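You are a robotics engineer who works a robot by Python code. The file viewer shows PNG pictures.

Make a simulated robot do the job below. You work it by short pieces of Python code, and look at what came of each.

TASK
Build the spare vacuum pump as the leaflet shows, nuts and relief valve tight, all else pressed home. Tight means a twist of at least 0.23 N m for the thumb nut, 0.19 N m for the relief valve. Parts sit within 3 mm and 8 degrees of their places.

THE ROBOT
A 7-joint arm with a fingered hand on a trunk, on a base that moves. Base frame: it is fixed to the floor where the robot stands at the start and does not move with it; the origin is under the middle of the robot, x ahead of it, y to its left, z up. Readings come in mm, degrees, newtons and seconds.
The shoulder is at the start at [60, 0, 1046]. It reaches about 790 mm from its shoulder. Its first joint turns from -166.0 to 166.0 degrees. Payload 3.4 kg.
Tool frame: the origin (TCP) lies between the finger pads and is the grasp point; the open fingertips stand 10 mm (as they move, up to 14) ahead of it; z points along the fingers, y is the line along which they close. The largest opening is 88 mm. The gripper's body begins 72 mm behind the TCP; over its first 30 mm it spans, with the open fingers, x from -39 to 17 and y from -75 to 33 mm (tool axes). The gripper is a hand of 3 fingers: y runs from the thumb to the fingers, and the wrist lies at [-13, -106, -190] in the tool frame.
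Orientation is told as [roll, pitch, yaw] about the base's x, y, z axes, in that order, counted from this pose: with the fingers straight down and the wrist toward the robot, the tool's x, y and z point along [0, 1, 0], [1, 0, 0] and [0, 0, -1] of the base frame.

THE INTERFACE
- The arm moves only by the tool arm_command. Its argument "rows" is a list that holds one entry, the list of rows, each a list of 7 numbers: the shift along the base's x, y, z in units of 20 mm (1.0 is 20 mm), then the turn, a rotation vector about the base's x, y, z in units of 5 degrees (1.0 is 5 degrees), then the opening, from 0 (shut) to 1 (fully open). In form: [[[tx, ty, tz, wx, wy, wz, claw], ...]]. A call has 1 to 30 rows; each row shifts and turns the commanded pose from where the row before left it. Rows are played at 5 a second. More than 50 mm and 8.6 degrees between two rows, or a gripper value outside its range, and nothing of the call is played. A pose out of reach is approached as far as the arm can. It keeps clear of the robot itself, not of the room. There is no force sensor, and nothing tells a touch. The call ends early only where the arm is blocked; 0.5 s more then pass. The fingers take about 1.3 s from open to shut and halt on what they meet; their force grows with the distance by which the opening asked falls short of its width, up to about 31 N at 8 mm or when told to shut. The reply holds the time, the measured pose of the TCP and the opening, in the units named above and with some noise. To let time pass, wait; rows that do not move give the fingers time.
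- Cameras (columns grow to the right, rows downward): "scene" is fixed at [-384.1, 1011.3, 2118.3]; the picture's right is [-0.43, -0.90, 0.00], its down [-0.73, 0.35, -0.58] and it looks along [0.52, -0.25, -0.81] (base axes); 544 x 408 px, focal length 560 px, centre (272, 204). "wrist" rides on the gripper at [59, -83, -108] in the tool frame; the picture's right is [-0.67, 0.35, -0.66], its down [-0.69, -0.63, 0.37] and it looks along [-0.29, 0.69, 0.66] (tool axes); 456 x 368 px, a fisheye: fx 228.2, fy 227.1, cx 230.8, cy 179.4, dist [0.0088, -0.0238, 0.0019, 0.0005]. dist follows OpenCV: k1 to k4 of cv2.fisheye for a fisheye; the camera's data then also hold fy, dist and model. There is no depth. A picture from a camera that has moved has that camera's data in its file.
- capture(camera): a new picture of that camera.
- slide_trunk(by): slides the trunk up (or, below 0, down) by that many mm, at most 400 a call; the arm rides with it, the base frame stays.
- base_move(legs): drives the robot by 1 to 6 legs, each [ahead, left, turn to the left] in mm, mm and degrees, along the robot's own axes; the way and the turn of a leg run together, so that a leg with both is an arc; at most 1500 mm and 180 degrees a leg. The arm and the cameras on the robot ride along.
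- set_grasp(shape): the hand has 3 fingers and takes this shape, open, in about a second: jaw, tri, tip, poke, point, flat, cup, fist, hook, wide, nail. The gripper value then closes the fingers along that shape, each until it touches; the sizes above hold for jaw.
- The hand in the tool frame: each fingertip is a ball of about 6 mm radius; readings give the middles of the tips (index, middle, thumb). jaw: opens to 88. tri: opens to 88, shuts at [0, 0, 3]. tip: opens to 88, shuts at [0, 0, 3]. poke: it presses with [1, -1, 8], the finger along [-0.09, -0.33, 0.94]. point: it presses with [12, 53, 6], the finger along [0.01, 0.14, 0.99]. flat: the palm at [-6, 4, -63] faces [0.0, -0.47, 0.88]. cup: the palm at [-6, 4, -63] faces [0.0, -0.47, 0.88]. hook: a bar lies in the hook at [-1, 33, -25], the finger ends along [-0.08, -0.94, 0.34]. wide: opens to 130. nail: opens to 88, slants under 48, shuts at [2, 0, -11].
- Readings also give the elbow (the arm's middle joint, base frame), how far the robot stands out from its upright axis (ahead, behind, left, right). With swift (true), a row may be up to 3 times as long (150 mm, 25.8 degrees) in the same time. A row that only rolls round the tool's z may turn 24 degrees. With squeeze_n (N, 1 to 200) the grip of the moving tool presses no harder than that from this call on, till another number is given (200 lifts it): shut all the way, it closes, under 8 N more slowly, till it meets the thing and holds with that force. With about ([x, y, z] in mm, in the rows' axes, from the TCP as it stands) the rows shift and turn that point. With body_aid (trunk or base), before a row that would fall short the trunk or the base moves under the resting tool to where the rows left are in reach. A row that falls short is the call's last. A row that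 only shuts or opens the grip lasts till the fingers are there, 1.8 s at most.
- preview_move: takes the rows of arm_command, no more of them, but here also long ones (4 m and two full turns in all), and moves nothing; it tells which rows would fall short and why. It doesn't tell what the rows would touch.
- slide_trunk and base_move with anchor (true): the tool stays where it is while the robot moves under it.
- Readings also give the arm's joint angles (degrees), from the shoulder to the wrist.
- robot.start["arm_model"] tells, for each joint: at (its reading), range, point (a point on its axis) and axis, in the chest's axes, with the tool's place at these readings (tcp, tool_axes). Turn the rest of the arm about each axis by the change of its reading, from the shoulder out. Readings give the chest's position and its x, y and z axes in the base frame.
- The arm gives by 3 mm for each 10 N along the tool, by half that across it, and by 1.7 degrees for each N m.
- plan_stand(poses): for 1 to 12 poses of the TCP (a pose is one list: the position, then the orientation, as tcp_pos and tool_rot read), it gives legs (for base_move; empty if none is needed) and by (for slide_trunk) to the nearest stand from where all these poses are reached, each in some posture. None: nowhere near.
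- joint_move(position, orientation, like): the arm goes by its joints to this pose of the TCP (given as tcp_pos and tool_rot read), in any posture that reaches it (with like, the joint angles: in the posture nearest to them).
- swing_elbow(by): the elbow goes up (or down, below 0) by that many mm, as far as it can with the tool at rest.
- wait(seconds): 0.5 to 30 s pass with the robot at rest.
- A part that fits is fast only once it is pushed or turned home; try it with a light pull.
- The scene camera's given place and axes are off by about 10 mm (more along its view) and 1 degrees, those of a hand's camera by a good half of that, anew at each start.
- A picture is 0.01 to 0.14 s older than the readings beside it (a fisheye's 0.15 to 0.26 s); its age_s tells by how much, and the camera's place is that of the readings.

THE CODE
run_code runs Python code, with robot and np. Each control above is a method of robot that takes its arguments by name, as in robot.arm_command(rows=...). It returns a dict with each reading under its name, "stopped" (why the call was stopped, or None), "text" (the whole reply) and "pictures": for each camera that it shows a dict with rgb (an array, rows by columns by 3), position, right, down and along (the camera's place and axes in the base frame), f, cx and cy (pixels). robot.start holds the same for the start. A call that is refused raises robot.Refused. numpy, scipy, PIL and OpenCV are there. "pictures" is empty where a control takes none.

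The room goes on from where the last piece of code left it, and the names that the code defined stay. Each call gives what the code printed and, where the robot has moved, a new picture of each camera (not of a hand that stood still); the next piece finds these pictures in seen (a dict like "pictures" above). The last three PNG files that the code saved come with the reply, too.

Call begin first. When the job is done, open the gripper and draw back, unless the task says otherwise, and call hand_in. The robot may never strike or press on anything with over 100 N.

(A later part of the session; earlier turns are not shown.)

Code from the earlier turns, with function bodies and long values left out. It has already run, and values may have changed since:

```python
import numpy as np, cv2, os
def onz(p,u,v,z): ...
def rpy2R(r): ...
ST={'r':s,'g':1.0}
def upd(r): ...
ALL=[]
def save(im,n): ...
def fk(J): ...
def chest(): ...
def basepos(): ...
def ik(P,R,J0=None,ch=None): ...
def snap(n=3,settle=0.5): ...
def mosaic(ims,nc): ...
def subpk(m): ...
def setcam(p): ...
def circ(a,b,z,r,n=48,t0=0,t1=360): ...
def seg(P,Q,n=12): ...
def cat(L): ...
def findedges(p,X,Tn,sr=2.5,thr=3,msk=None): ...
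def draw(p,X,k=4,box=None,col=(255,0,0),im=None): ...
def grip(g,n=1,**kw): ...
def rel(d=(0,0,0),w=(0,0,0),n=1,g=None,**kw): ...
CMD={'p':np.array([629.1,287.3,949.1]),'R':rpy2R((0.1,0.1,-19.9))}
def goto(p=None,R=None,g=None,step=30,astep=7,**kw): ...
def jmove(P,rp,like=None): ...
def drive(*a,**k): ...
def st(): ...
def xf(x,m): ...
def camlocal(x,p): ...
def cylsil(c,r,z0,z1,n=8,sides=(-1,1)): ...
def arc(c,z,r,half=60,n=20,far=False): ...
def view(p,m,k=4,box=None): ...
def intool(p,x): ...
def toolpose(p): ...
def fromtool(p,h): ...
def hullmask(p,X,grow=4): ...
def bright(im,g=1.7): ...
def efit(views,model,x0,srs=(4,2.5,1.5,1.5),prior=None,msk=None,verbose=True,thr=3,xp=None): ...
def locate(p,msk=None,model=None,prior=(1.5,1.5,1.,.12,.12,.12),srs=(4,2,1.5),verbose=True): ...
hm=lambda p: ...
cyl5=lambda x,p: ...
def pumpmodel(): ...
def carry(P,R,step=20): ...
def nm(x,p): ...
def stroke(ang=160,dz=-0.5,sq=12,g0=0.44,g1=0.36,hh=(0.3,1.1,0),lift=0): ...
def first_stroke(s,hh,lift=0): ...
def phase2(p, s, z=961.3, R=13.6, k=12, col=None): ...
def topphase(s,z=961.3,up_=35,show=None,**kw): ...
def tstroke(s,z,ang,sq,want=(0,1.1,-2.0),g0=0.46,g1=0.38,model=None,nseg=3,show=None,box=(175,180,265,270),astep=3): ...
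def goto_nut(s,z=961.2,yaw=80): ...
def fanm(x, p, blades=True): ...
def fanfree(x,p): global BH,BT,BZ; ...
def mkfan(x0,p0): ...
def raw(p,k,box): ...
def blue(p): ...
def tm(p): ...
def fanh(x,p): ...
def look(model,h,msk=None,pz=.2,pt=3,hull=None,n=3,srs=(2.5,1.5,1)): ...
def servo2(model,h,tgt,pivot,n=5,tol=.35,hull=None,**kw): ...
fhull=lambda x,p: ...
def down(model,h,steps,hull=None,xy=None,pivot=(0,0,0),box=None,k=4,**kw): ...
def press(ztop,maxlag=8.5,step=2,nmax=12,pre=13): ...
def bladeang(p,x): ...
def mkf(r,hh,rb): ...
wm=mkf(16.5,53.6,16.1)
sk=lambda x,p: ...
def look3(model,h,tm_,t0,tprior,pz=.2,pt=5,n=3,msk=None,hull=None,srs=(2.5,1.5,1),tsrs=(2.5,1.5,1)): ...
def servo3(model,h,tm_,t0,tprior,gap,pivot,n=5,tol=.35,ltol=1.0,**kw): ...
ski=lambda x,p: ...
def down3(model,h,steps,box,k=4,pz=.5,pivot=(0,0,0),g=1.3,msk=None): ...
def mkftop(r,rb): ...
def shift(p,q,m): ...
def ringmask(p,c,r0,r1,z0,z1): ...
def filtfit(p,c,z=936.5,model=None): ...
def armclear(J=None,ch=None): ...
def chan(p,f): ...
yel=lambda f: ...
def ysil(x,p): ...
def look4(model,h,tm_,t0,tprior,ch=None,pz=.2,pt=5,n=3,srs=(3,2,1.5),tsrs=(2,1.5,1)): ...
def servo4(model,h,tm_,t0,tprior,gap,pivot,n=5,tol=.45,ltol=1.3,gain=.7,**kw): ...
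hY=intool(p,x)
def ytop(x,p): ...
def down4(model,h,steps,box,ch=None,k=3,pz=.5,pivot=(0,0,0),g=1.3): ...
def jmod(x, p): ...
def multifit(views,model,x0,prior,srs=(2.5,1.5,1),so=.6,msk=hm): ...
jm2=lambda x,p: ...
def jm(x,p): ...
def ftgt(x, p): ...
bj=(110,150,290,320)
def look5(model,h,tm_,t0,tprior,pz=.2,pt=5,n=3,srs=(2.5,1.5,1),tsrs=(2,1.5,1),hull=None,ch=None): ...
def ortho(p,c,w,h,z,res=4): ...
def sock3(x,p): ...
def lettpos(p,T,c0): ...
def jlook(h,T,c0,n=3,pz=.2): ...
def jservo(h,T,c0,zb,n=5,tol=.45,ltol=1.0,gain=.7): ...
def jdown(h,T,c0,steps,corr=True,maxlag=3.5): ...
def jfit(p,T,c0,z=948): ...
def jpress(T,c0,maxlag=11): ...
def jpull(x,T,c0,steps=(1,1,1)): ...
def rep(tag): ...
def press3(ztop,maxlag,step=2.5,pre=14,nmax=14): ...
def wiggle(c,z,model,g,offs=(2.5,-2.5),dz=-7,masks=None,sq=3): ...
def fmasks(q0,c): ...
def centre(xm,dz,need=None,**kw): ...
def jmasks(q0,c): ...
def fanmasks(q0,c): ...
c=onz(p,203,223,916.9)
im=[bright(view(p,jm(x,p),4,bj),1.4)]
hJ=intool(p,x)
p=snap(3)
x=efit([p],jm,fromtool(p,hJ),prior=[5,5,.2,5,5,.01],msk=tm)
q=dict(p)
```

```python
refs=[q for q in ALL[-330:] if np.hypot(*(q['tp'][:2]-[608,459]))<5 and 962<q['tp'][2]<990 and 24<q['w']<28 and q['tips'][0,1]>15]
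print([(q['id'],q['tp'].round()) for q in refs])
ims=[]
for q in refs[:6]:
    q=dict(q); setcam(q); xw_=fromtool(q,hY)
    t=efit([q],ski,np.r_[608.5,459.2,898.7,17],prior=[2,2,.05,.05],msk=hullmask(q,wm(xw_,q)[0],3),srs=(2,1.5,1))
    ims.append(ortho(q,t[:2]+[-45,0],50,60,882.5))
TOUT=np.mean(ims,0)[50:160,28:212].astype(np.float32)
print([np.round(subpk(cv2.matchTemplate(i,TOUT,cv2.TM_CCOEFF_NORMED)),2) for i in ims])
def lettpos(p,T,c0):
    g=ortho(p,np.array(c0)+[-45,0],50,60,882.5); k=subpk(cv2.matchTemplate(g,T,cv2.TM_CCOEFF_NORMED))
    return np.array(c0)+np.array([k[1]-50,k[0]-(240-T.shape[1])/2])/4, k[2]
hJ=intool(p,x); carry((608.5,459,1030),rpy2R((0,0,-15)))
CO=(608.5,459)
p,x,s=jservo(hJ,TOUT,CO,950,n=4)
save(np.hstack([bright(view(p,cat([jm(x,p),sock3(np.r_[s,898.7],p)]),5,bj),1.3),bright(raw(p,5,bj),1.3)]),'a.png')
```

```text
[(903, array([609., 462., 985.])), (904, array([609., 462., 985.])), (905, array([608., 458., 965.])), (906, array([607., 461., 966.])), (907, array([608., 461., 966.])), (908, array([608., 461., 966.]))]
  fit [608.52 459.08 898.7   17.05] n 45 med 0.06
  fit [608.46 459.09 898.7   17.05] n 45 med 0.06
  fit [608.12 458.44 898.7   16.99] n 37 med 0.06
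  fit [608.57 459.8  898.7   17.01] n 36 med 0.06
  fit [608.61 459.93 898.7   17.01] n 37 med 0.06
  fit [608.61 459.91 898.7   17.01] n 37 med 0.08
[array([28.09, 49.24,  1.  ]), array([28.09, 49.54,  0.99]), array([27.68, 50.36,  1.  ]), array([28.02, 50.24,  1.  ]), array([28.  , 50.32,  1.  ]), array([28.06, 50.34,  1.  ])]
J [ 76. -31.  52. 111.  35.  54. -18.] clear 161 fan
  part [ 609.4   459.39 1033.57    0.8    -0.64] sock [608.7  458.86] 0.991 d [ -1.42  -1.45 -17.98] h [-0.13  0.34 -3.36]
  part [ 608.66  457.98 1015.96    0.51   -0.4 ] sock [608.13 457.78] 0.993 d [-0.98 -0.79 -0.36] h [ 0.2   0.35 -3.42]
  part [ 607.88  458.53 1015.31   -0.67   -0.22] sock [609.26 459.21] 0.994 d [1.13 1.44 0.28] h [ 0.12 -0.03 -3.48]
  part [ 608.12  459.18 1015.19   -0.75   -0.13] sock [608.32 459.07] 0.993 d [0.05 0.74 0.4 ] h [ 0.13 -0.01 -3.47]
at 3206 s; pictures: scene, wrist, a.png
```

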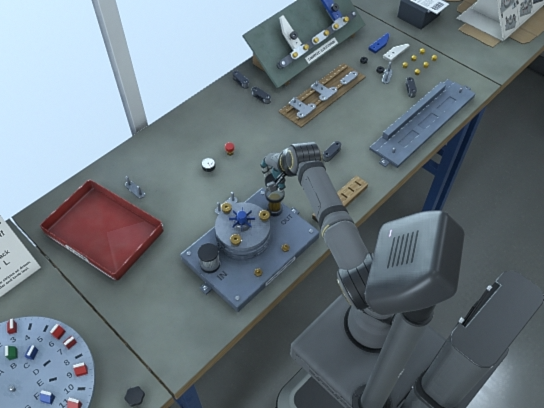

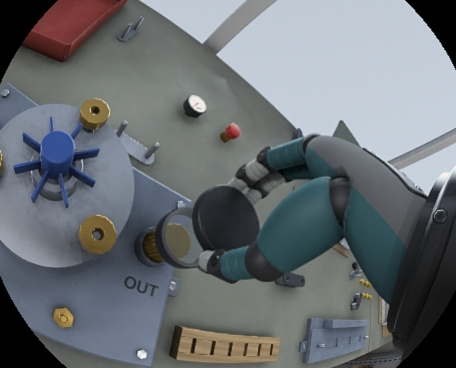

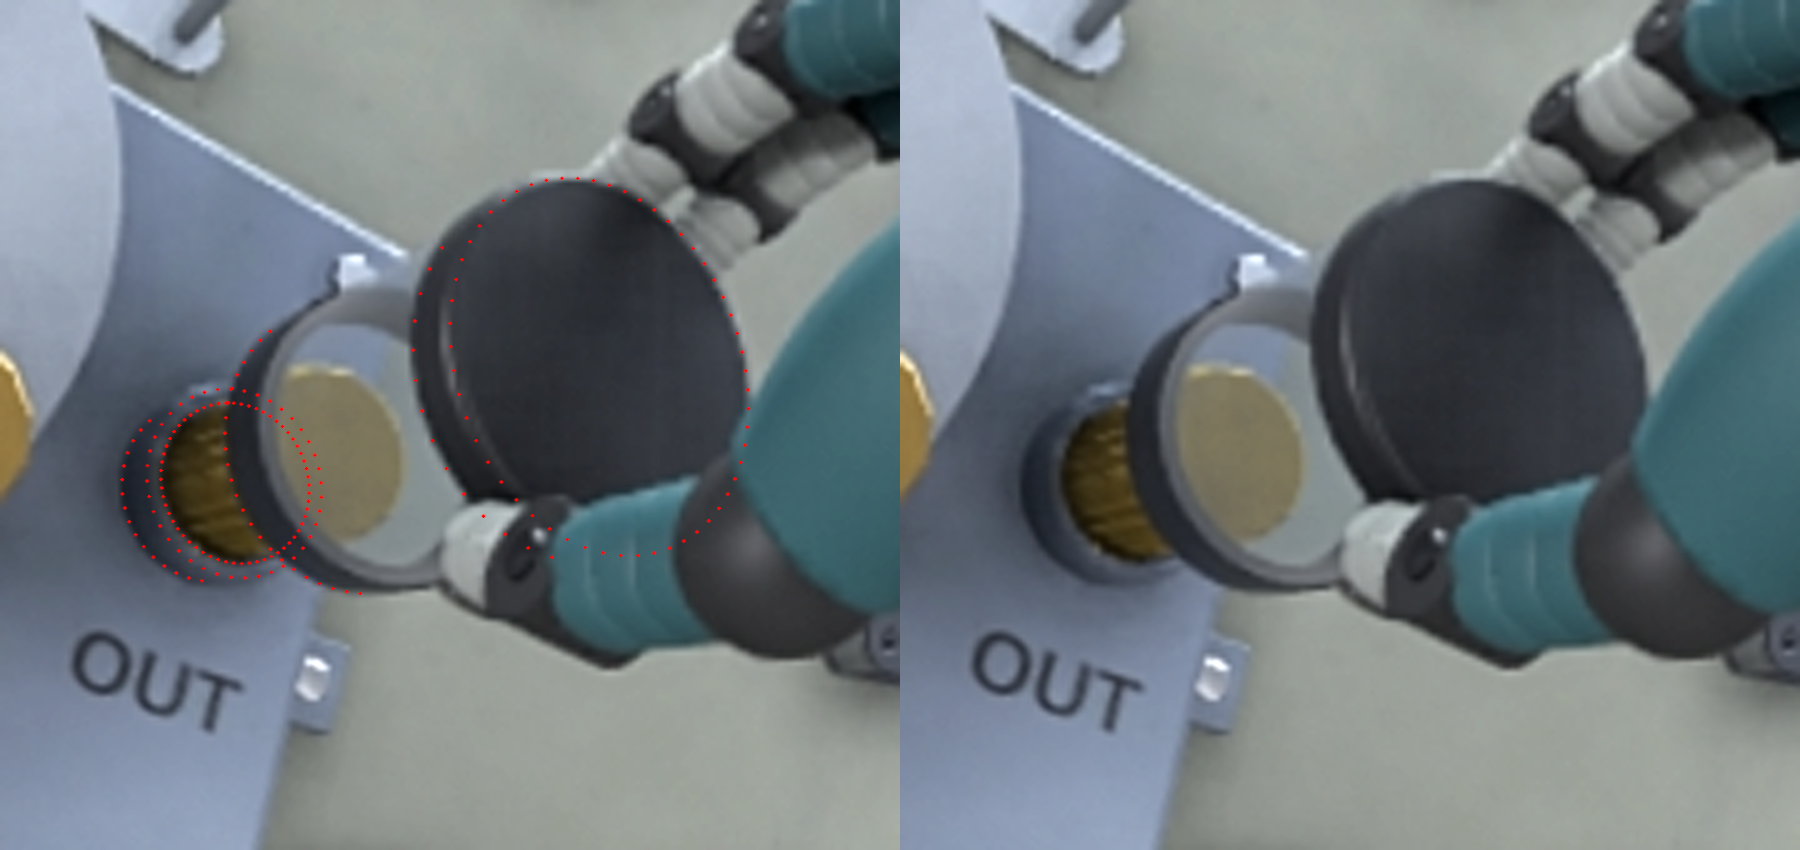

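```python
hJ=intool(p,x)
p,x,s=jservo(hJ,TOUT,CO,925,n=2); hJ=intool(p,x)
p,x,s=jservo(hJ,TOUT,CO,904,n=5); hJ=intool(p,x); print('lag0',p['tp'][2]-CMD['p'][2])
p,x,ims=jdown(hJ,TOUT,CO,[3,2.5,2,2,3,3],maxlag=4)
save(mosaic(ims,3),'a.png')
```

```text
part [ 608.06  459.19 1015.2    -0.74   -0.14] sock [608.29 459.08] 0.993 d [  0.06   0.74 -24.6 ] h [ 0.12 -0.01 -3.47]
  part [607.38 460.39 990.98  -0.71  -0.09] sock [608.29 458.93] 0.995 d [ 0.8  -0.65 -0.39] h [ 0.09 -0.03 -3.48]
  part [607.35 460.36 991.05  -0.73  -0.11] sock [608.24 458.93] 0.995 d [  0.76  -0.6  -21.45] h [ 0.11 -0.05 -3.49]
  part [609.59 460.62 968.98  -1.21   0.3 ] sock [609.02 459.43] 0.992 d [-0.22  0.2   0.6 ] h [ 0.65  0.21 -3.42]
  part [607.9  457.45 969.62  -1.28   0.84] sock [608.8  458.32] 0.99 d [ 1.86  2.34 -0.04] h [-0.36 -0.02 -3.41]
  part [609.67 459.73 969.95  -0.96   1.02] sock [608.69 458.47] 0.993 d [ 0.19 -0.16 -0.37] h [ 0.51  0.26 -3.39]
  part [608.17 458.66 969.3    0.28  -0.22] sock [608.62 458.88] 0.988 d [ 0.2 -0.1  0.3] h [ 0.3  -0.08 -3.4 ]
lag0 -0.6863401003065519
  tcp 962.2 cmd 963.2 part [966.15  -0.05   0.19] zb 900.5 e [-0.21  0.47] h [ 0.49  0.43 -3.18] [[8.2, 26.6, 4.2], [-0.5, -30.1, 1.7]]
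  tcp 959.0 cmd 960.7 part [962.94   0.08   0.13] zb 897.3 e [ 0.22 -0.39] h [ 0.49  0.2  -3.36] [[8.2, 26.6, 4.2], [-0.5, -30.1, 1.7]]
  tcp 957.8 cmd 958.7 part [961.77   0.24  -0.72] zb 896.2 e [-0.97 -0.68] h [ 0.98 -0.64 -3.72] [[7.1, 27.8, 3.8], [0.5, -29.1, 1.6]]
  tcp 954.6 cmd 956.7 part [958.9    0.    -0.11] zb 893.3 e [-0.85  0.36] h [ 0.51  0.05 -3.37] [[7.1, 27.8, 3.8], [-1.5, -28.9, 2.0]]
  tcp 952.8 cmd 953.7 part [956.56  -0.15  -0.08] zb 891.0 e [-0.04  0.88] h [ 0.13  0.5  -3.33] [[7.1, 27.8, 3.8], [-1.5, -28.9, 2.0]]
  tcp 950.1 cmd 950.7 part [953.38  -0.97  -0.18] zb 887.8 e [-0.06  0.92] h [ 0.44  0.46 -3.19] [[7.1, 27.8, 3.8], [0.0, -28.9, 2.2]]
at 3221 s; pictures: scene, wrist, a.png
```

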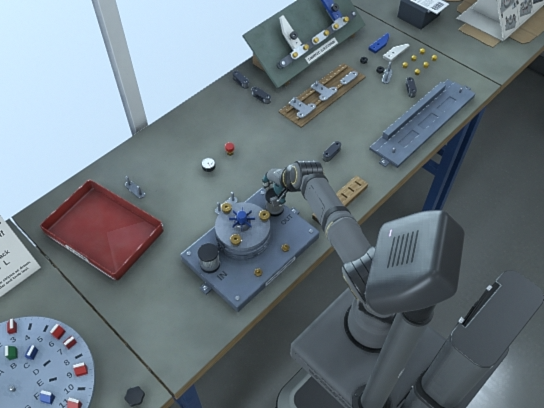

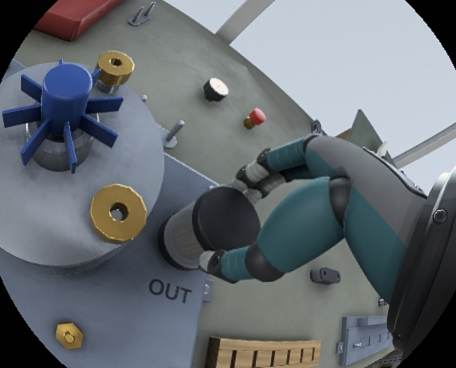

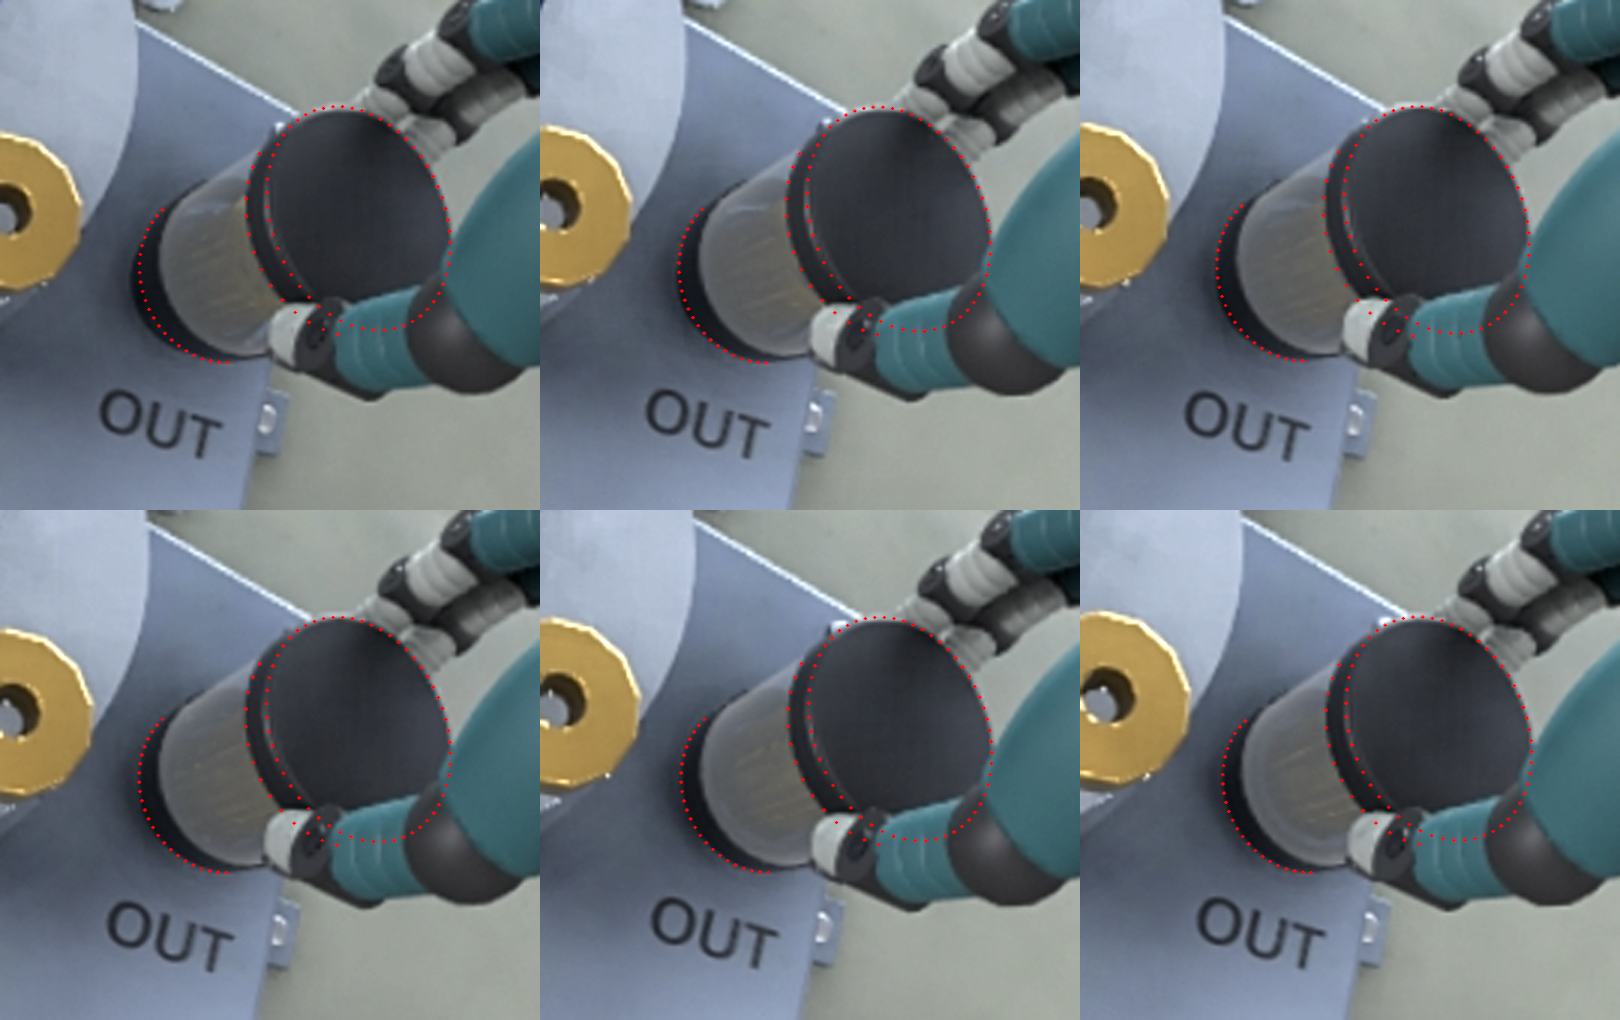

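```python
hJ=intool(p,x)
p,x,ims=jdown(hJ,TOUT,CO,[2,2,2,2],corr=False,maxlag=2.5)
rel((0,0,1)); grip(0.72,3); rel((0,0,40),n=4)
p,x,q=jpress(TOUT,CO,maxlag=8)
upd(robot.set_grasp(shape='tri')); grip(0.72,2)
qs=wiggle(x[:2],947,jm,0.72,masks=jmasks,offs=(2.0,-3.0),dz=-8)
save(mosaic([bright(raw(q,4,bj),1.4) for q in qs],2),'a.png')
```

```text
tcp 947.6 cmd 948.7 part [951.19  -0.23  -0.32] zb 885.6 e [-0.13  1.11] h [ 0.42  0.48 -3.18] [[7.1, 27.8, 3.8], [0.0, -28.9, 2.2]]
  tcp 946.2 cmd 946.7 part [950.17   0.07  -0.27] zb 884.6 e [-0.16  0.82] h [ 0.36  0.41 -3.28] [[7.1, 27.8, 3.8], [0.0, -28.9, 2.2]]
  tcp 944.6 cmd 944.7 part [948.36  -0.41  -0.05] zb 882.8 e [-0.09  0.58] h [ 0.34  0.45 -3.13] [[7.1, 27.8, 3.8], [0.0, -28.9, 2.2]]
  tcp 943.3 cmd 942.7 part [946.83  -0.55  -0.05] zb 881.2 e [-0.3   1.04] h [ 0.37  0.68 -3.27] [[7.1, 27.8, 3.8], [0.0, -28.9, 2.2]]
  sock [608.85 458.11] jar [608.97 457.53 947.23   0.    -0.16]
[  0.62  -2.3  -29.23]
  cmd 958.0 tcp [608.1 456.1 957.9] tip [2.2 0.7 2.4] tipw [609.3 458.2 955.6] None
  cmd 955.0 tcp [609.  455.2 957. ] tip [ 1.9 -0.5  2.3] tipw [609.  457.2 954.8] None
  cmd 952.0 tcp [609.2 455.6 956.9] tip [ 2.  -0.5  2. ] tipw [609.3 457.7 955. ] None
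  cmd 949.0 tcp [610.  455.6 957.1] tip [ 2.  -1.4  3.1] tipw [609.2 458.  954.1] None
  sock [608.22 458.16] jar [608.47 457.47 948.21  -0.05  -0.28]
  part [609.1  456.86 947.23] d [  3.79   0.12 -41.22] tips [[7.0, 37.0, 2.8], [-0.6, -38.8, 3.1]]
  part [608.76 457.49 947.07] d [1.11 0.77 1.02] tips [[7.0, 37.0, 2.8], [-0.6, -38.8, 3.1]]
  part [609.36 457.26 947.28] d [-0.34  0.36 -0.62] tips [[7.0, 37.0, 2.8], [-0.6, -38.8, 3.1]]
off 2.0 shut: static [-0.08  0.37] part [-0.04  0.16] [[7.9, 23.8, 4.1], [-0.2, -34.5, 3.1]] | open: static [-0.01  0.01] part [-0.01  0.1 ]
  part [609.38 457.34 947.25] d [-4.96  1.3  -0.54] tips [[7.4, 37.5, 3.7], [0.0, -39.6, 2.2]]
  part [610.1  458.04 947.16] d [-0.    0.15  0.43] tips [[7.4, 37.5, 3.7], [0.0, -39.6, 2.2]]
off -3.0 shut: static [ 0.1 -0. ] part [ 0.2 -0.4] [[7.5, 30.0, 4.0], [-0.1, -29.7, 3.0]] | open: static [-0.    0.02] part [-0.01  0.03]
at 3259 s; pictures: scene, wrist, a.png
```

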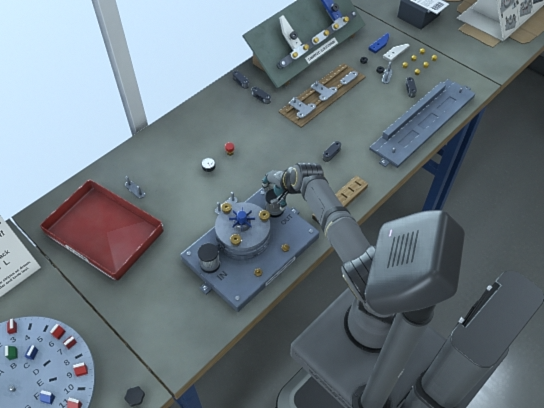

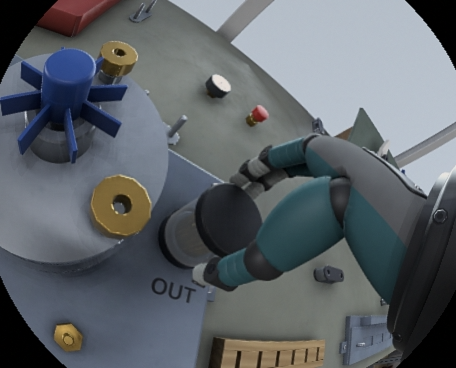

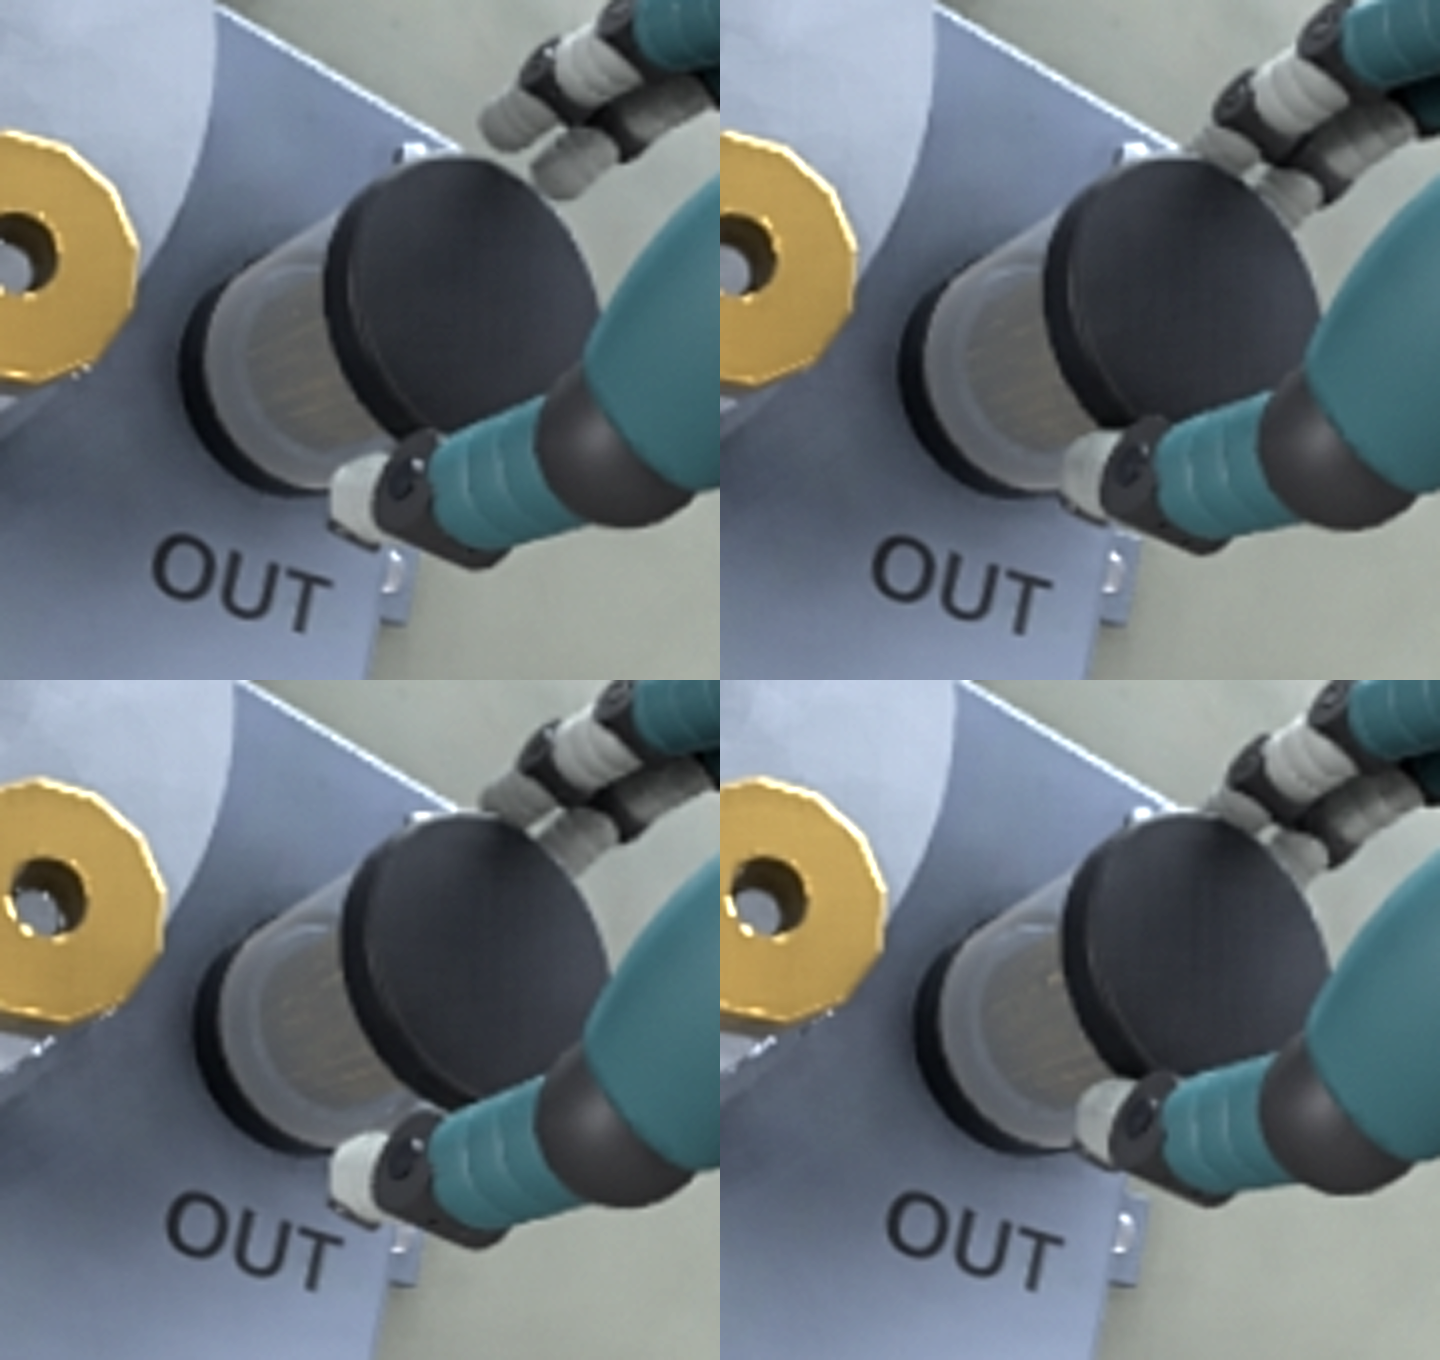

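```python
rel((0,0,40),n=4); goto((*CMD['p'][:2],1040)); grip(0.5,1)
carry((640,430,1040),rpy2R((0,0,-10)))
drive(225,470,0); st()
```

```text
J [ 83. -18.  60. 102.  28.  52. -20.] clear 173 fan
base [225.22 473.3   -0.6 ] [531.0, 277.0, 277.0, 277.0]
t 3265.8 pos [ 700.84  405.65 1039.3 ] err [0. 0. 0.] rpy [  0.2  -0.2 -10.4] w 44.2 tri J [83.4, -17.2, 60.9, 101.2, 26.3, 51.9, -18.7] tips [[6.8, 28.3, 3.6], [-7.5, 26.5, 4.0], [-0.1, -29.2, 3.5]]
at 3266 s; pictures: scene, wrist
```

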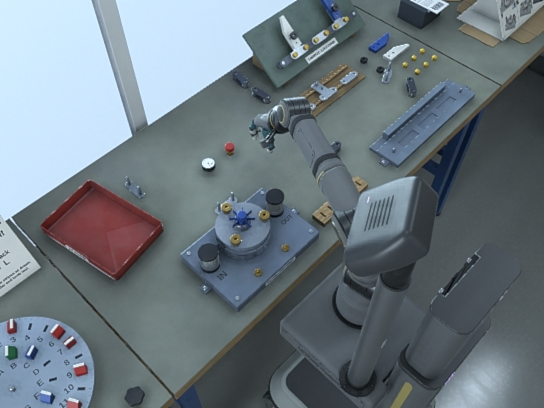

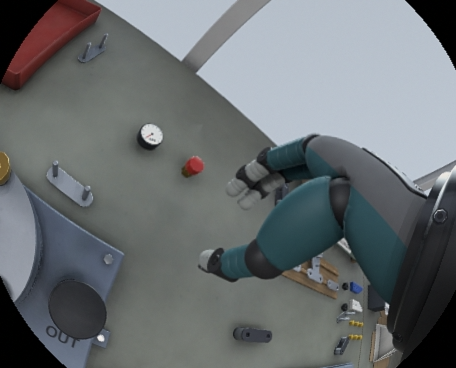

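```python
carry((865.7,384.9,1000),rpy2R((0,0,-10))); carry((865.7,384.9,910),rpy2R((0,0,-10)))
VV2=[snap(3)]; print(armclear())
if carry((865.7,384.9,910),rpy2R((0,0,25))): VV2.append(snap(3))
if carry((865.7,384.9,910),rpy2R((0,0,-35))): VV2.append(snap(3))
xv=efit(VV2,cyl5,np.r_[866.5,385,883.2,13.65,12.8],prior=[6,6,1,.5,1],msk=hm,srs=(5,3,2,1))
save(mosaic([bright(view(q,cyl5(xv,q),8,(160,190,235,265)),1.4) for q in VV2],3),'a.png')
```

```text
J [160. -42. 125.  58.  44.  59. -18.] clear 125 valve
J [155. -45. 124.  73.  52.  46. -27.] clear 114 fan
{'house': 116, 'fan': 106, 'in': 198, 'out': 131, 'link': 240, 'gauge': 141, 'valve': 112, 'table': 125, 'plate': 129}
J [164. -57. 114.  61.  84.  73. -69.] clear 85 house
J [143. -70.  88.  70.  72.  61.  -0.] clear 30 fan
  fit [865.35 385.03 882.81  13.34  14.06] n 173 med 0.32
at 3277 s; pictures: scene, wrist, a.png
```

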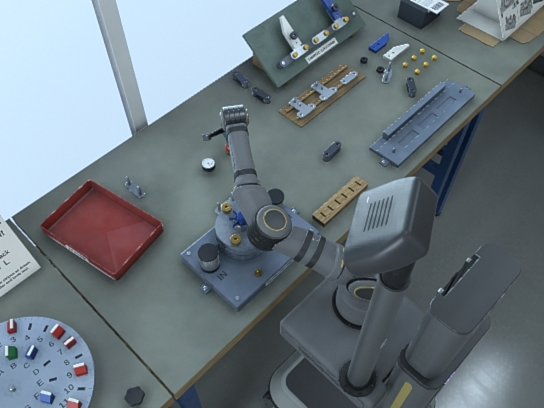

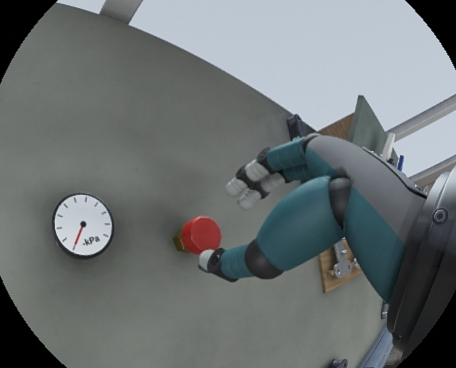

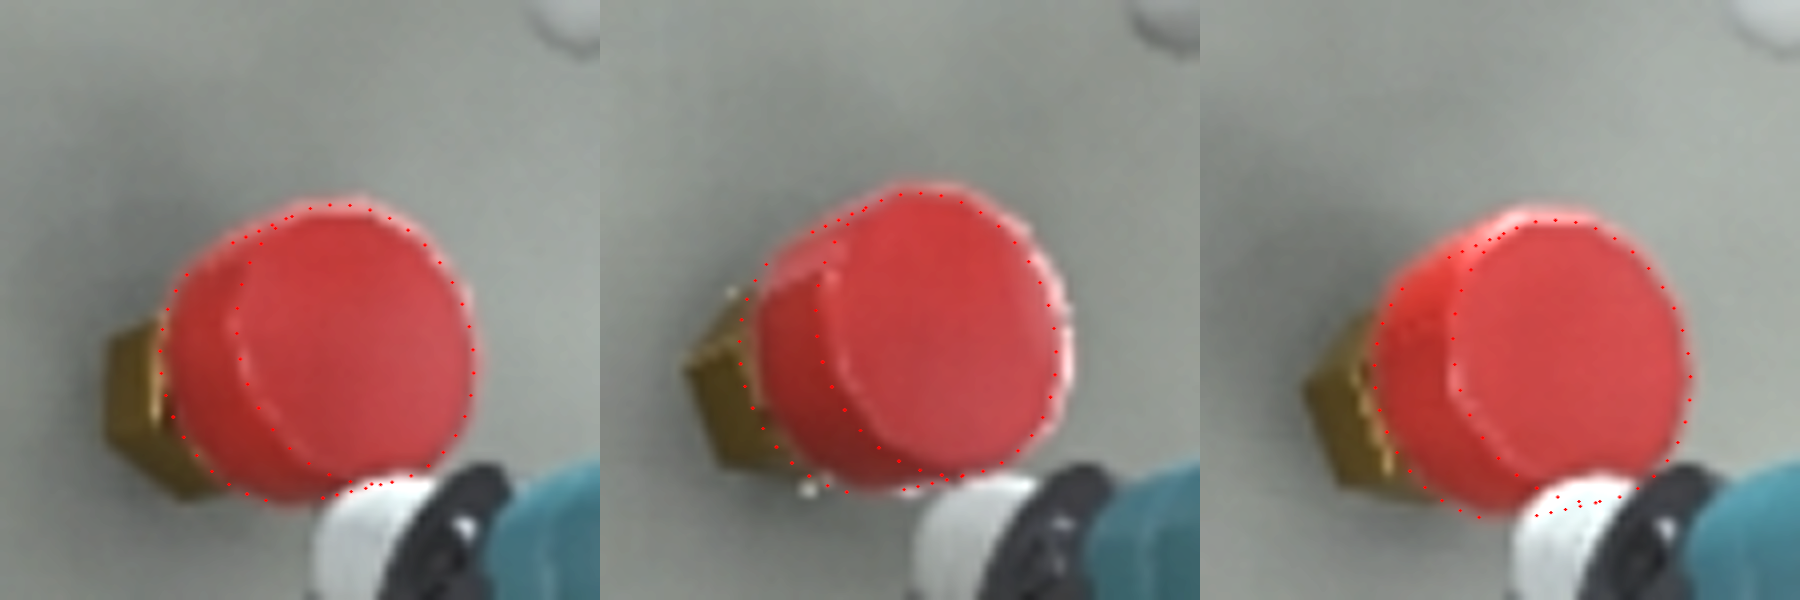

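```python
print(armclear(),ST['r']['elbow'],ST['r']['joint angles'])
rel((0,0,30),n=2)
r=robot.swing_elbow(by=150); upd(r); print(r['text'][:300]); upd(robot.wait(seconds=.5)); st(); print(armclear(),ST['r']['elbow'])
```

```text
{'house': 38, 'fan': 25, 'in': 104, 'out': 89, 'link': 261, 'gauge': 66, 'valve': 59, 'table': 102, 'plate': 86} [269.1, 723.3, 1043.4] [144.1, -70.7, 87.9, 68.8, 72.6, 61.9, -0.1]
time: 3280.0
tcp_pos: [677.0, 666.1, 941.2]
tool_rot: [0.0, 0.0, -14.5]
grip_width: 44.2
shape: tri
fingertips: [[6.8, 28.3, 3.6], [-7.5, 26.5, 4.0], [-0.1, -29.2, 3.5]]
joint angles: [161.7, -39.7, 142.8, 64.7, 7.4, 48.2, 26.0]
elbow: [260.3, 640.7, 1142.4]
out of reach, approached as far as the ar
t 3280.5 pos [867.31 386.86 941.  ] err [1.61 1.96 1.  ] rpy [  0.   0. -35.] w 44.2 tri J [161.7, -39.7, 142.8, 64.7, 7.5, 48.3, 26.0] tips [[6.8, 28.3, 3.6], [-7.5, 26.5, 4.0], [-0.1, -29.2, 3.5]]
{'house': 138, 'fan': 134, 'in': 226, 'out': 159, 'link': 279, 'gauge': 161, 'valve': 127, 'table': 127, 'plate': 136} [260.3, 640.7, 1142.4]
at 3281 s; pictures: scene, wrist
```

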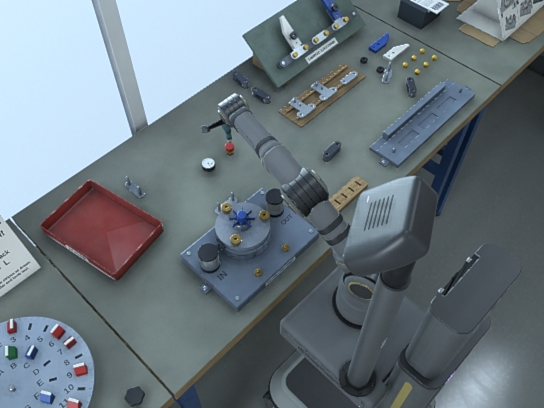

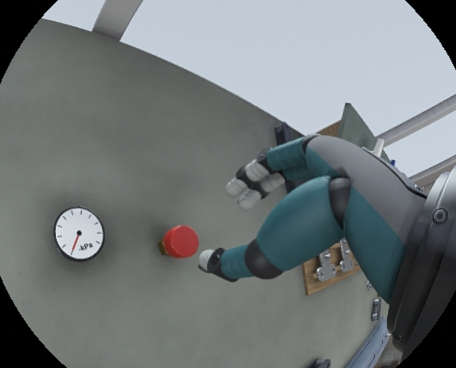

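```python
carry((850,385,1030),rpy2R((0,0,-25))); st(); print(armclear())
J0=np.array(ST['r']['joint angles']); J1,e,_=ik(np.array([850,385,1030.]),rpy2R((0,0,-20)),np.array([55,30,57,60,-35,60,15.])); print(J1.round(),e)
c,C=chest()
for t in np.linspace(0,1,9):
    J=J0+t*(J1-J0); a,b,pts,ax=fk(J); print(round(t,2),(c+C@a).round(),min(armclear(J).values()),(c+C@pts[3]).round())
```

```text
J [164. -33. 142.  58.  13.  58.  11.] clear 127 table
t 3282.1 pos [ 850.59  385.   1031.8 ] err [ 0.59 -0.    1.8 ] rpy [ -0.2  -0.1 -24.9] w 44.2 tri J [158.4, -37.8, 127.5, 55.8, 26.2, 60.9, 5.1] tips [[6.8, 28.3, 3.6], [-7.5, 26.5, 4.0], [-0.1, -29.2, 3.5]]
{'house': 147, 'fan': 159, 'in': 242, 'out': 182, 'link': 327, 'gauge': 166, 'valve': 132, 'table': 127, 'plate': 139}
[ 35.  36.  51.  58. -45.  64.  29.] 0.03979243432996752
0.0 [ 852.  384. 1030.] 127 [ 460.  507. 1149.]
0.12 [ 827.  427. 1132.] 127 [ 416.  528. 1177.]
0.25 [ 788.  444. 1216.] 127 [ 371.  525. 1198.]
0.38 [ 751.  433. 1270.] 127 [ 337.  503. 1211.]
0.5 [ 733.  401. 1288.] 127 [ 321.  468. 1216.]
0.62 [ 742.  365. 1268.] 127 [ 326.  431. 1213.]
0.75 [ 773.  345. 1213.] 127 [ 352.  400. 1200.]
0.88 [ 815.  351. 1129.] 127 [ 393.  386. 1180.]
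1.0 [ 850.  385. 1030.] 127 [ 441.  393. 1153.]
at 3282 s; pictures: scene, wrist
```

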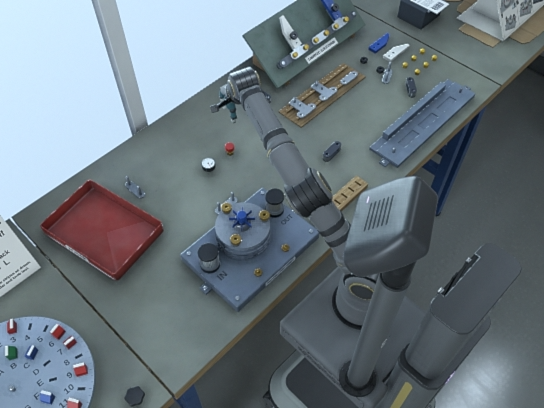

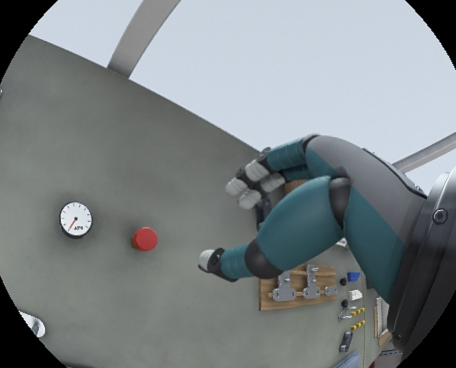

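```python
try:
    jmove((850,385,1030),(0,0,-20),like=[float(v) for v in J1]); upd(robot.wait(seconds=.5)); st(); print(armclear(),ST['r']['elbow'])
except robot.Refused as e: print('refused',e)
```

```text
t 3286.2 pos [ 850.71  383.88 1029.8 ] err [ 0.71 -1.12 -0.2 ] rpy [ -0.1  -0.2 -20. ] w 44.4 tri J [34.2, 36.1, 49.9, 57.6, -44.2, 63.2, 28.9] tips [[6.8, 28.3, 3.6], [-7.3, 28.3, 4.4], [-0.1, -29.2, 3.5]]
{'house': 189, 'fan': 214, 'in': 306, 'out': 197, 'link': 322, 'gauge': 193, 'valve': 150, 'table': 127, 'plate': 143} [275.0, 522.4, 1152.6]
at 3286 s; pictures: scene, wrist
```

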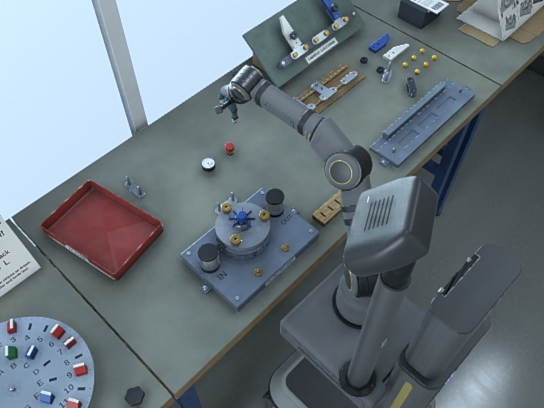

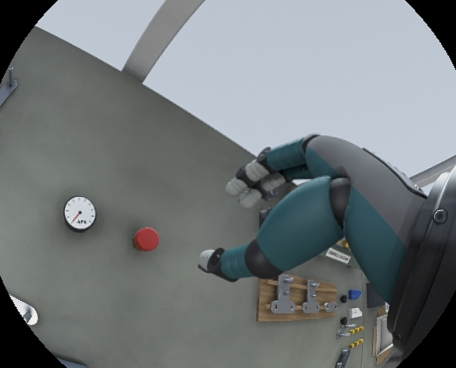

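```python
def vmodel(x,p,KR=13.65,KH=13.0,HR=10.5,VH=31.7,HT=-21.,vis=None):
    c=camlocal(x,p); L=[circ(0,0,0,KR,40),arc(c,-KH,KR,70,16),cylsil(c,KR,-KH+1,-1,5)]
    V=[HR*np.array([np.cos(np.radians(60*k)),np.sin(np.radians(60*k)),0]) for k in range(7)]
    for k in vis:
        A_,B_=V[k],V[k+1]; L.append(seg(A_*.88+B_*.12+[0,0,-VH],A_*.12+B_*.88+[0,0,-VH],7))
    return xf(x,cat(L))
def hexvis(x,p,lim=62):
    c=camlocal(x,p); t=np.degrees(np.arctan2(c[1],c[0])); return [k for k in range(6) if abs((60*k+30-t+180)%360-180)<lim]
def hexyaw(views,x,**kw):
    sc=[]
    for y in range(0,60,2):
        xx=np.r_[x[:5],y]; s=0;n=0
        for q in views:
            X,T=vmodel(xx,q,vis=hexvis(xx,q,50),**kw); X,T=X[66:],T[66:]; e=findedges(q,X,T,1.0,0,None); s+=e[3].sum(); n+=len(X)
        sc.append(s/n)
    return 2*int(np.argmax(sc)),np.round(sc)
xv0=np.r_[865.6,385,883.1,0,0,0]; y,sc=hexyaw(VV2,xv0); print(y,sc); xv0[5]=y
VIS={q['id']:hexvis(xv0,q) for q in VV2}
vm8=lambda x,p: vmodel(np.r_[x[:3],0,0,x[3]],p,KR=x[4],KH=x[5],HR=x[6],VH=x[2]-851.3,vis=VIS[p['id']])
xv,Vq=multifit(VV2,vm8,np.r_[xv0[:3],y,13.65,13,10.5],[3,3,2,10,1,2,1],srs=(2.5,1.5,1))
save(mosaic([bright(view(q,vm8(xv,q),8,(160,190,235,265)),1.4) for q in Vq],3),'a.png')
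```

```text
18 [10. 11. 11. 11. 11. 11. 12. 12. 12. 12. 12. 12. 12. 12. 10. 10. 10. 10. 10. 10. 10. 10. 10. 10. 10. 10. 10. 10. 10. 10.]
  fit [865.33 385.63 883.77  20.25  13.22  13.8   11.01] offs [ 0.7  0.1  0.1 -0.5  0.6  0.4 -0.3 -0.8 -0.2] med 0.18
at 3286 s; pictures: a.png
```

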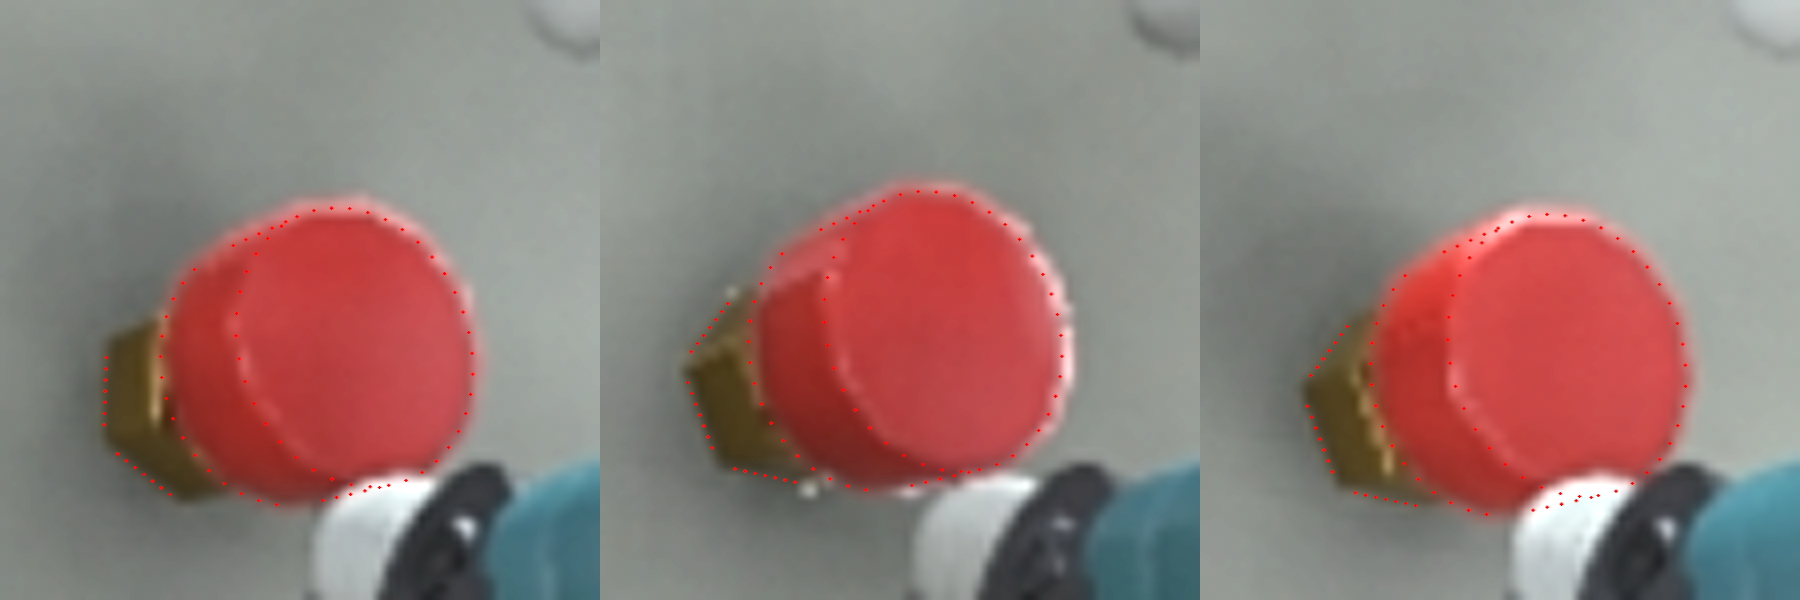

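```python
def redch(p):
    q=dict(p); f=p['rgb'].astype(np.float32); g1=110*np.tanh(np.clip(f[...,0]-f[...,1]+3,0,None)/55)+20; g2=np.clip(f[...,1]-f[...,2],-5,40)*1.5+20; g3=np.clip(f.mean(2),0,130)*0.6*(f[...,0]-f[...,1]<35)
    q['fl']=np.dstack([g1,g2*(f[...,0]-f[...,1]<60)+20*(f[...,0]-f[...,1]>=60),0*g3]).astype(np.float32); q['fl'][...,1]=cv2.GaussianBlur(q['fl'][...,1],(0,0),.5); q['rgb']=np.clip(q['fl']*1.8,0,255).astype(np.uint8); q['hm']=tm(p); return q
def vsil(x,p,KR=13.9,KH=13.0,HR=11.0,VH=32.,vis=()):
    c=camlocal(x,p); t=np.degrees(np.arctan2(c[1],c[0])); L=[circ(0,0,0,KR,30,t+85,t+275),arc(c,-KH,KR,75,18),cylsil(c,KR,-KH+1,-1,5)]
    V=[HR*np.array([np.cos(np.radians(60*k)),np.sin(np.radians(60*k)),0]) for k in range(7)]
    for k in vis:
        A_,B_=V[k],V[k+1]; L.append(seg(A_*.88+B_*.12+[0,0,-VH],A_*.12+B_*.88+[0,0,-VH],7))
    return xf(x,cat(L))
VR=[redch(q) for q in VV2]
vm8=lambda x,p: vsil(np.r_[x[:3],0,0,x[3]],p,KR=x[4],KH=x[5],HR=x[6],VH=x[2]-851.3,vis=VIS[p['id']])
xv,Vq=multifit(VR,vm8,np.r_[865.4,385.5,883.3,20,13.9,13,11],[3,3,1,10,1,2,1],srs=(2,1.5,1),msk=lambda q:q['hm'])
save(mosaic([view(q,vm8(xv,q),8,(160,190,235,265)) for q in Vq],3),'a.png')
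VP=dict(KR=xv[4],KH=xv[5],HR=xv[6],VH=xv[2]-851.3)
for q in VR: efit([q],lambda x,p:vsil(x,p,vis=VIS[p['id']],**VP),np.r_[xv[:3],0,0,xv[3]],prior=[3,3,.1,8,8,8],msk=q['hm'],srs=(2,1.5,1))
```

```text
fit [865.38 385.89 884.38  19.66  14.06  12.68  10.48] offs [ 0.7 -0.1 -0.1 -0.3  0.7  0.3 -0.4 -0.7  0. ] med 0.1
  fit [864.79 385.95 884.39  -0.15   0.66  17.12] n 75 med 0.1
  fit [865.47 385.14 884.34   0.34  -0.21  21.21] n 85 med 0.08
  fit [865.67 386.69 884.39  -0.35  -0.69  22.41] n 79 med 0.13
at 3286 s; pictures: a.png
```

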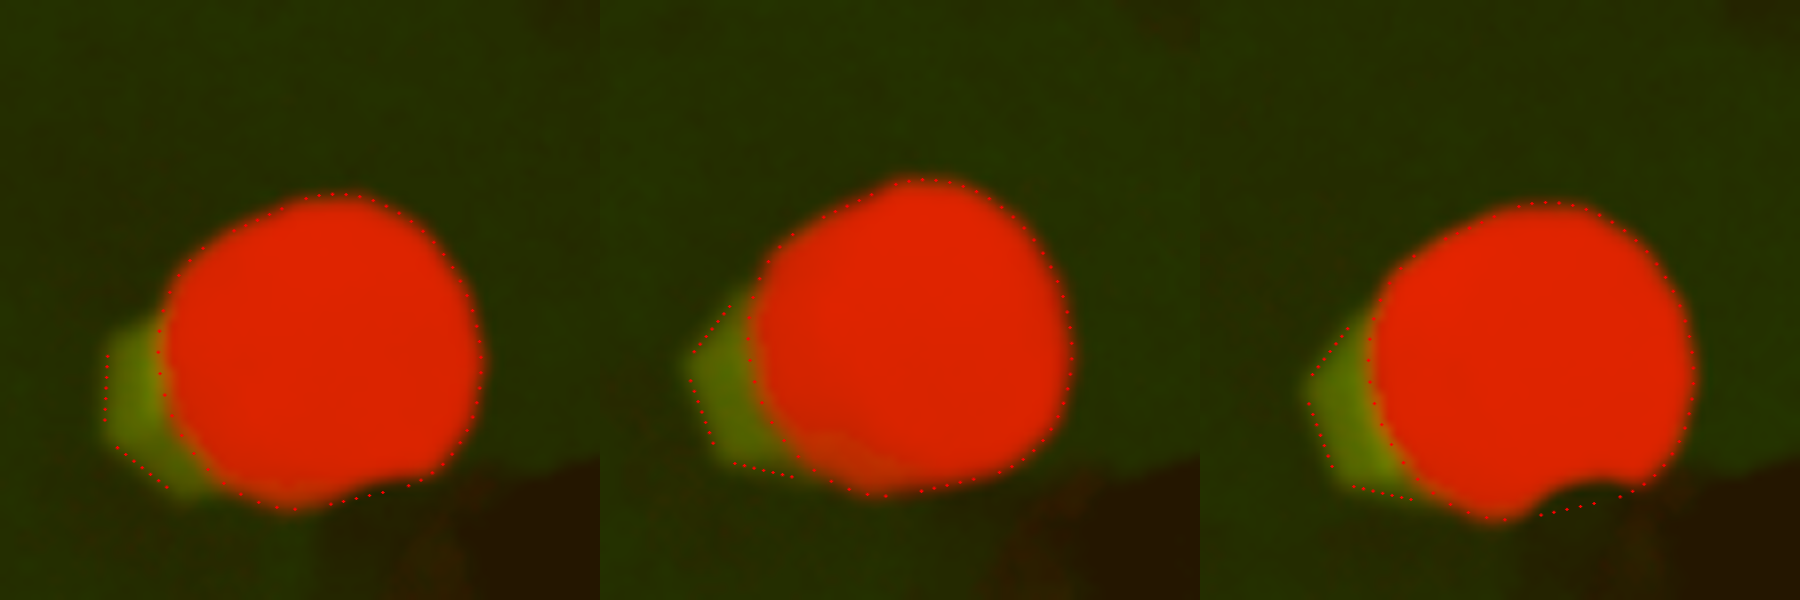

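```python
def vfit(p,x0,prior=(3,3,.15,6,6,6),lim=62,srs=(2.5,1.5,1),hexes=True):
    q=redch(p); vis=hexvis(x0,q,lim) if hexes else (); m=lambda x,p:vsil(x,p,vis=vis,**VP)
    return efit([q],m,x0,prior=list(prior),msk=q['hm'],srs=srs,verbose=False),m
def vcentre(x,dz=-6,off=(0,0,0),n=4,tol=.8):
    T=np.array(ST['r']['fingertips']); assert T[0,1]-T[2,1]>44
    for i in range(n):
        p=snap(2); x,m=vfit(p,x,prior=(5,5,.1,.1,.1,3),srs=(3,2,1)); tp,Rp=toolpose(p); t=p['tips']; mid=tp+Rp@(((t[0]+t[1])/2+t[2])/2); d=x[:3]+[0,0,dz]+Rp@np.array(off,float)-mid; print('  part',x,'d',d)
        if np.abs(d).max()<tol or i==n-1: break
        rel(d*(1 if np.linalg.norm(d)>4 else .75),n=int(np.ceil(np.linalg.norm(d)/8)))
    return p,x
grip(0.46,1); carry((865.4,385.9,915),rpy2R((0,0,-20)))
p,x=vcentre(np.r_[xv[:3],0,0,xv[3]],off=(0,-.8,0)); print(armclear())
grip(0.36,2); grip(0,1,squeeze_n=10); grip(0,3); st()
bv=(170,180,260,270)
p=snap(3); x,m=vfit(p,x); hV=intool(p,x); print(x,hV[0]); im=[bright(view(p,m(x,p),7,bv),1.4)]
rel((0,0,12),n=3); p=snap(3); x,m=vfit(p,fromtool(p,hV)); print(x,intool(p,x)[0]); st()
save(np.hstack(im+[bright(view(p,m(x,p),7,bv),1.4)]),'a.png')
```

```text
J [ 35.  40.  45.  73. -50.  47.  39.] clear 127 table
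  part [865.72 387.12 884.37   0.     0.01  19.67] d [ -0.44   1.04 -31.65]
  part [864.98 385.6  884.42  -0.01   0.01  19.27] d [ 0.21 -0.72 -1.76]
  part [865.65 386.01 884.44  -0.01   0.01  20.  ] d [ 0.26  0.53 -0.22]
{'house': 139, 'fan': 154, 'in': 275, 'out': 122, 'link': 232, 'gauge': 191, 'valve': 146, 'table': 121, 'plate': 130}
t 3295.4 pos [865.48 385.41 882.4 ] err [ 0.36 -0.99  0.37] rpy [ -0.1  -0.2 -20. ] w 21.0 tri J [32.5, 40.7, 39.7, 76.1, -51.2, 41.1, 42.1] tips [[8.6, 16.2, 3.3], [-6.9, 15.0, 3.6], [-0.6, -17.7, 1.7]]
[865.69 386.11 884.5   -0.1    0.08  21.44] [ 0.95  0.49 -2.37]
[866.28 387.17 895.66   0.9   -0.03  20.3 ] [ 0.98  0.41 -2.39]
t 3297.7 pos [865.98 387.04 892.8 ] err [ 0.86  0.63 -1.23] rpy [ -0.1  -0.2 -20. ] w 20.9 tri J [32.7, 40.2, 40.4, 74.8, -50.0, 42.8, 40.6] tips [[8.6, 16.2, 3.3], [-6.9, 15.0, 3.6], [-0.6, -17.7, 1.7]]
at 3298 s; pictures: scene, wrist, a.png
```

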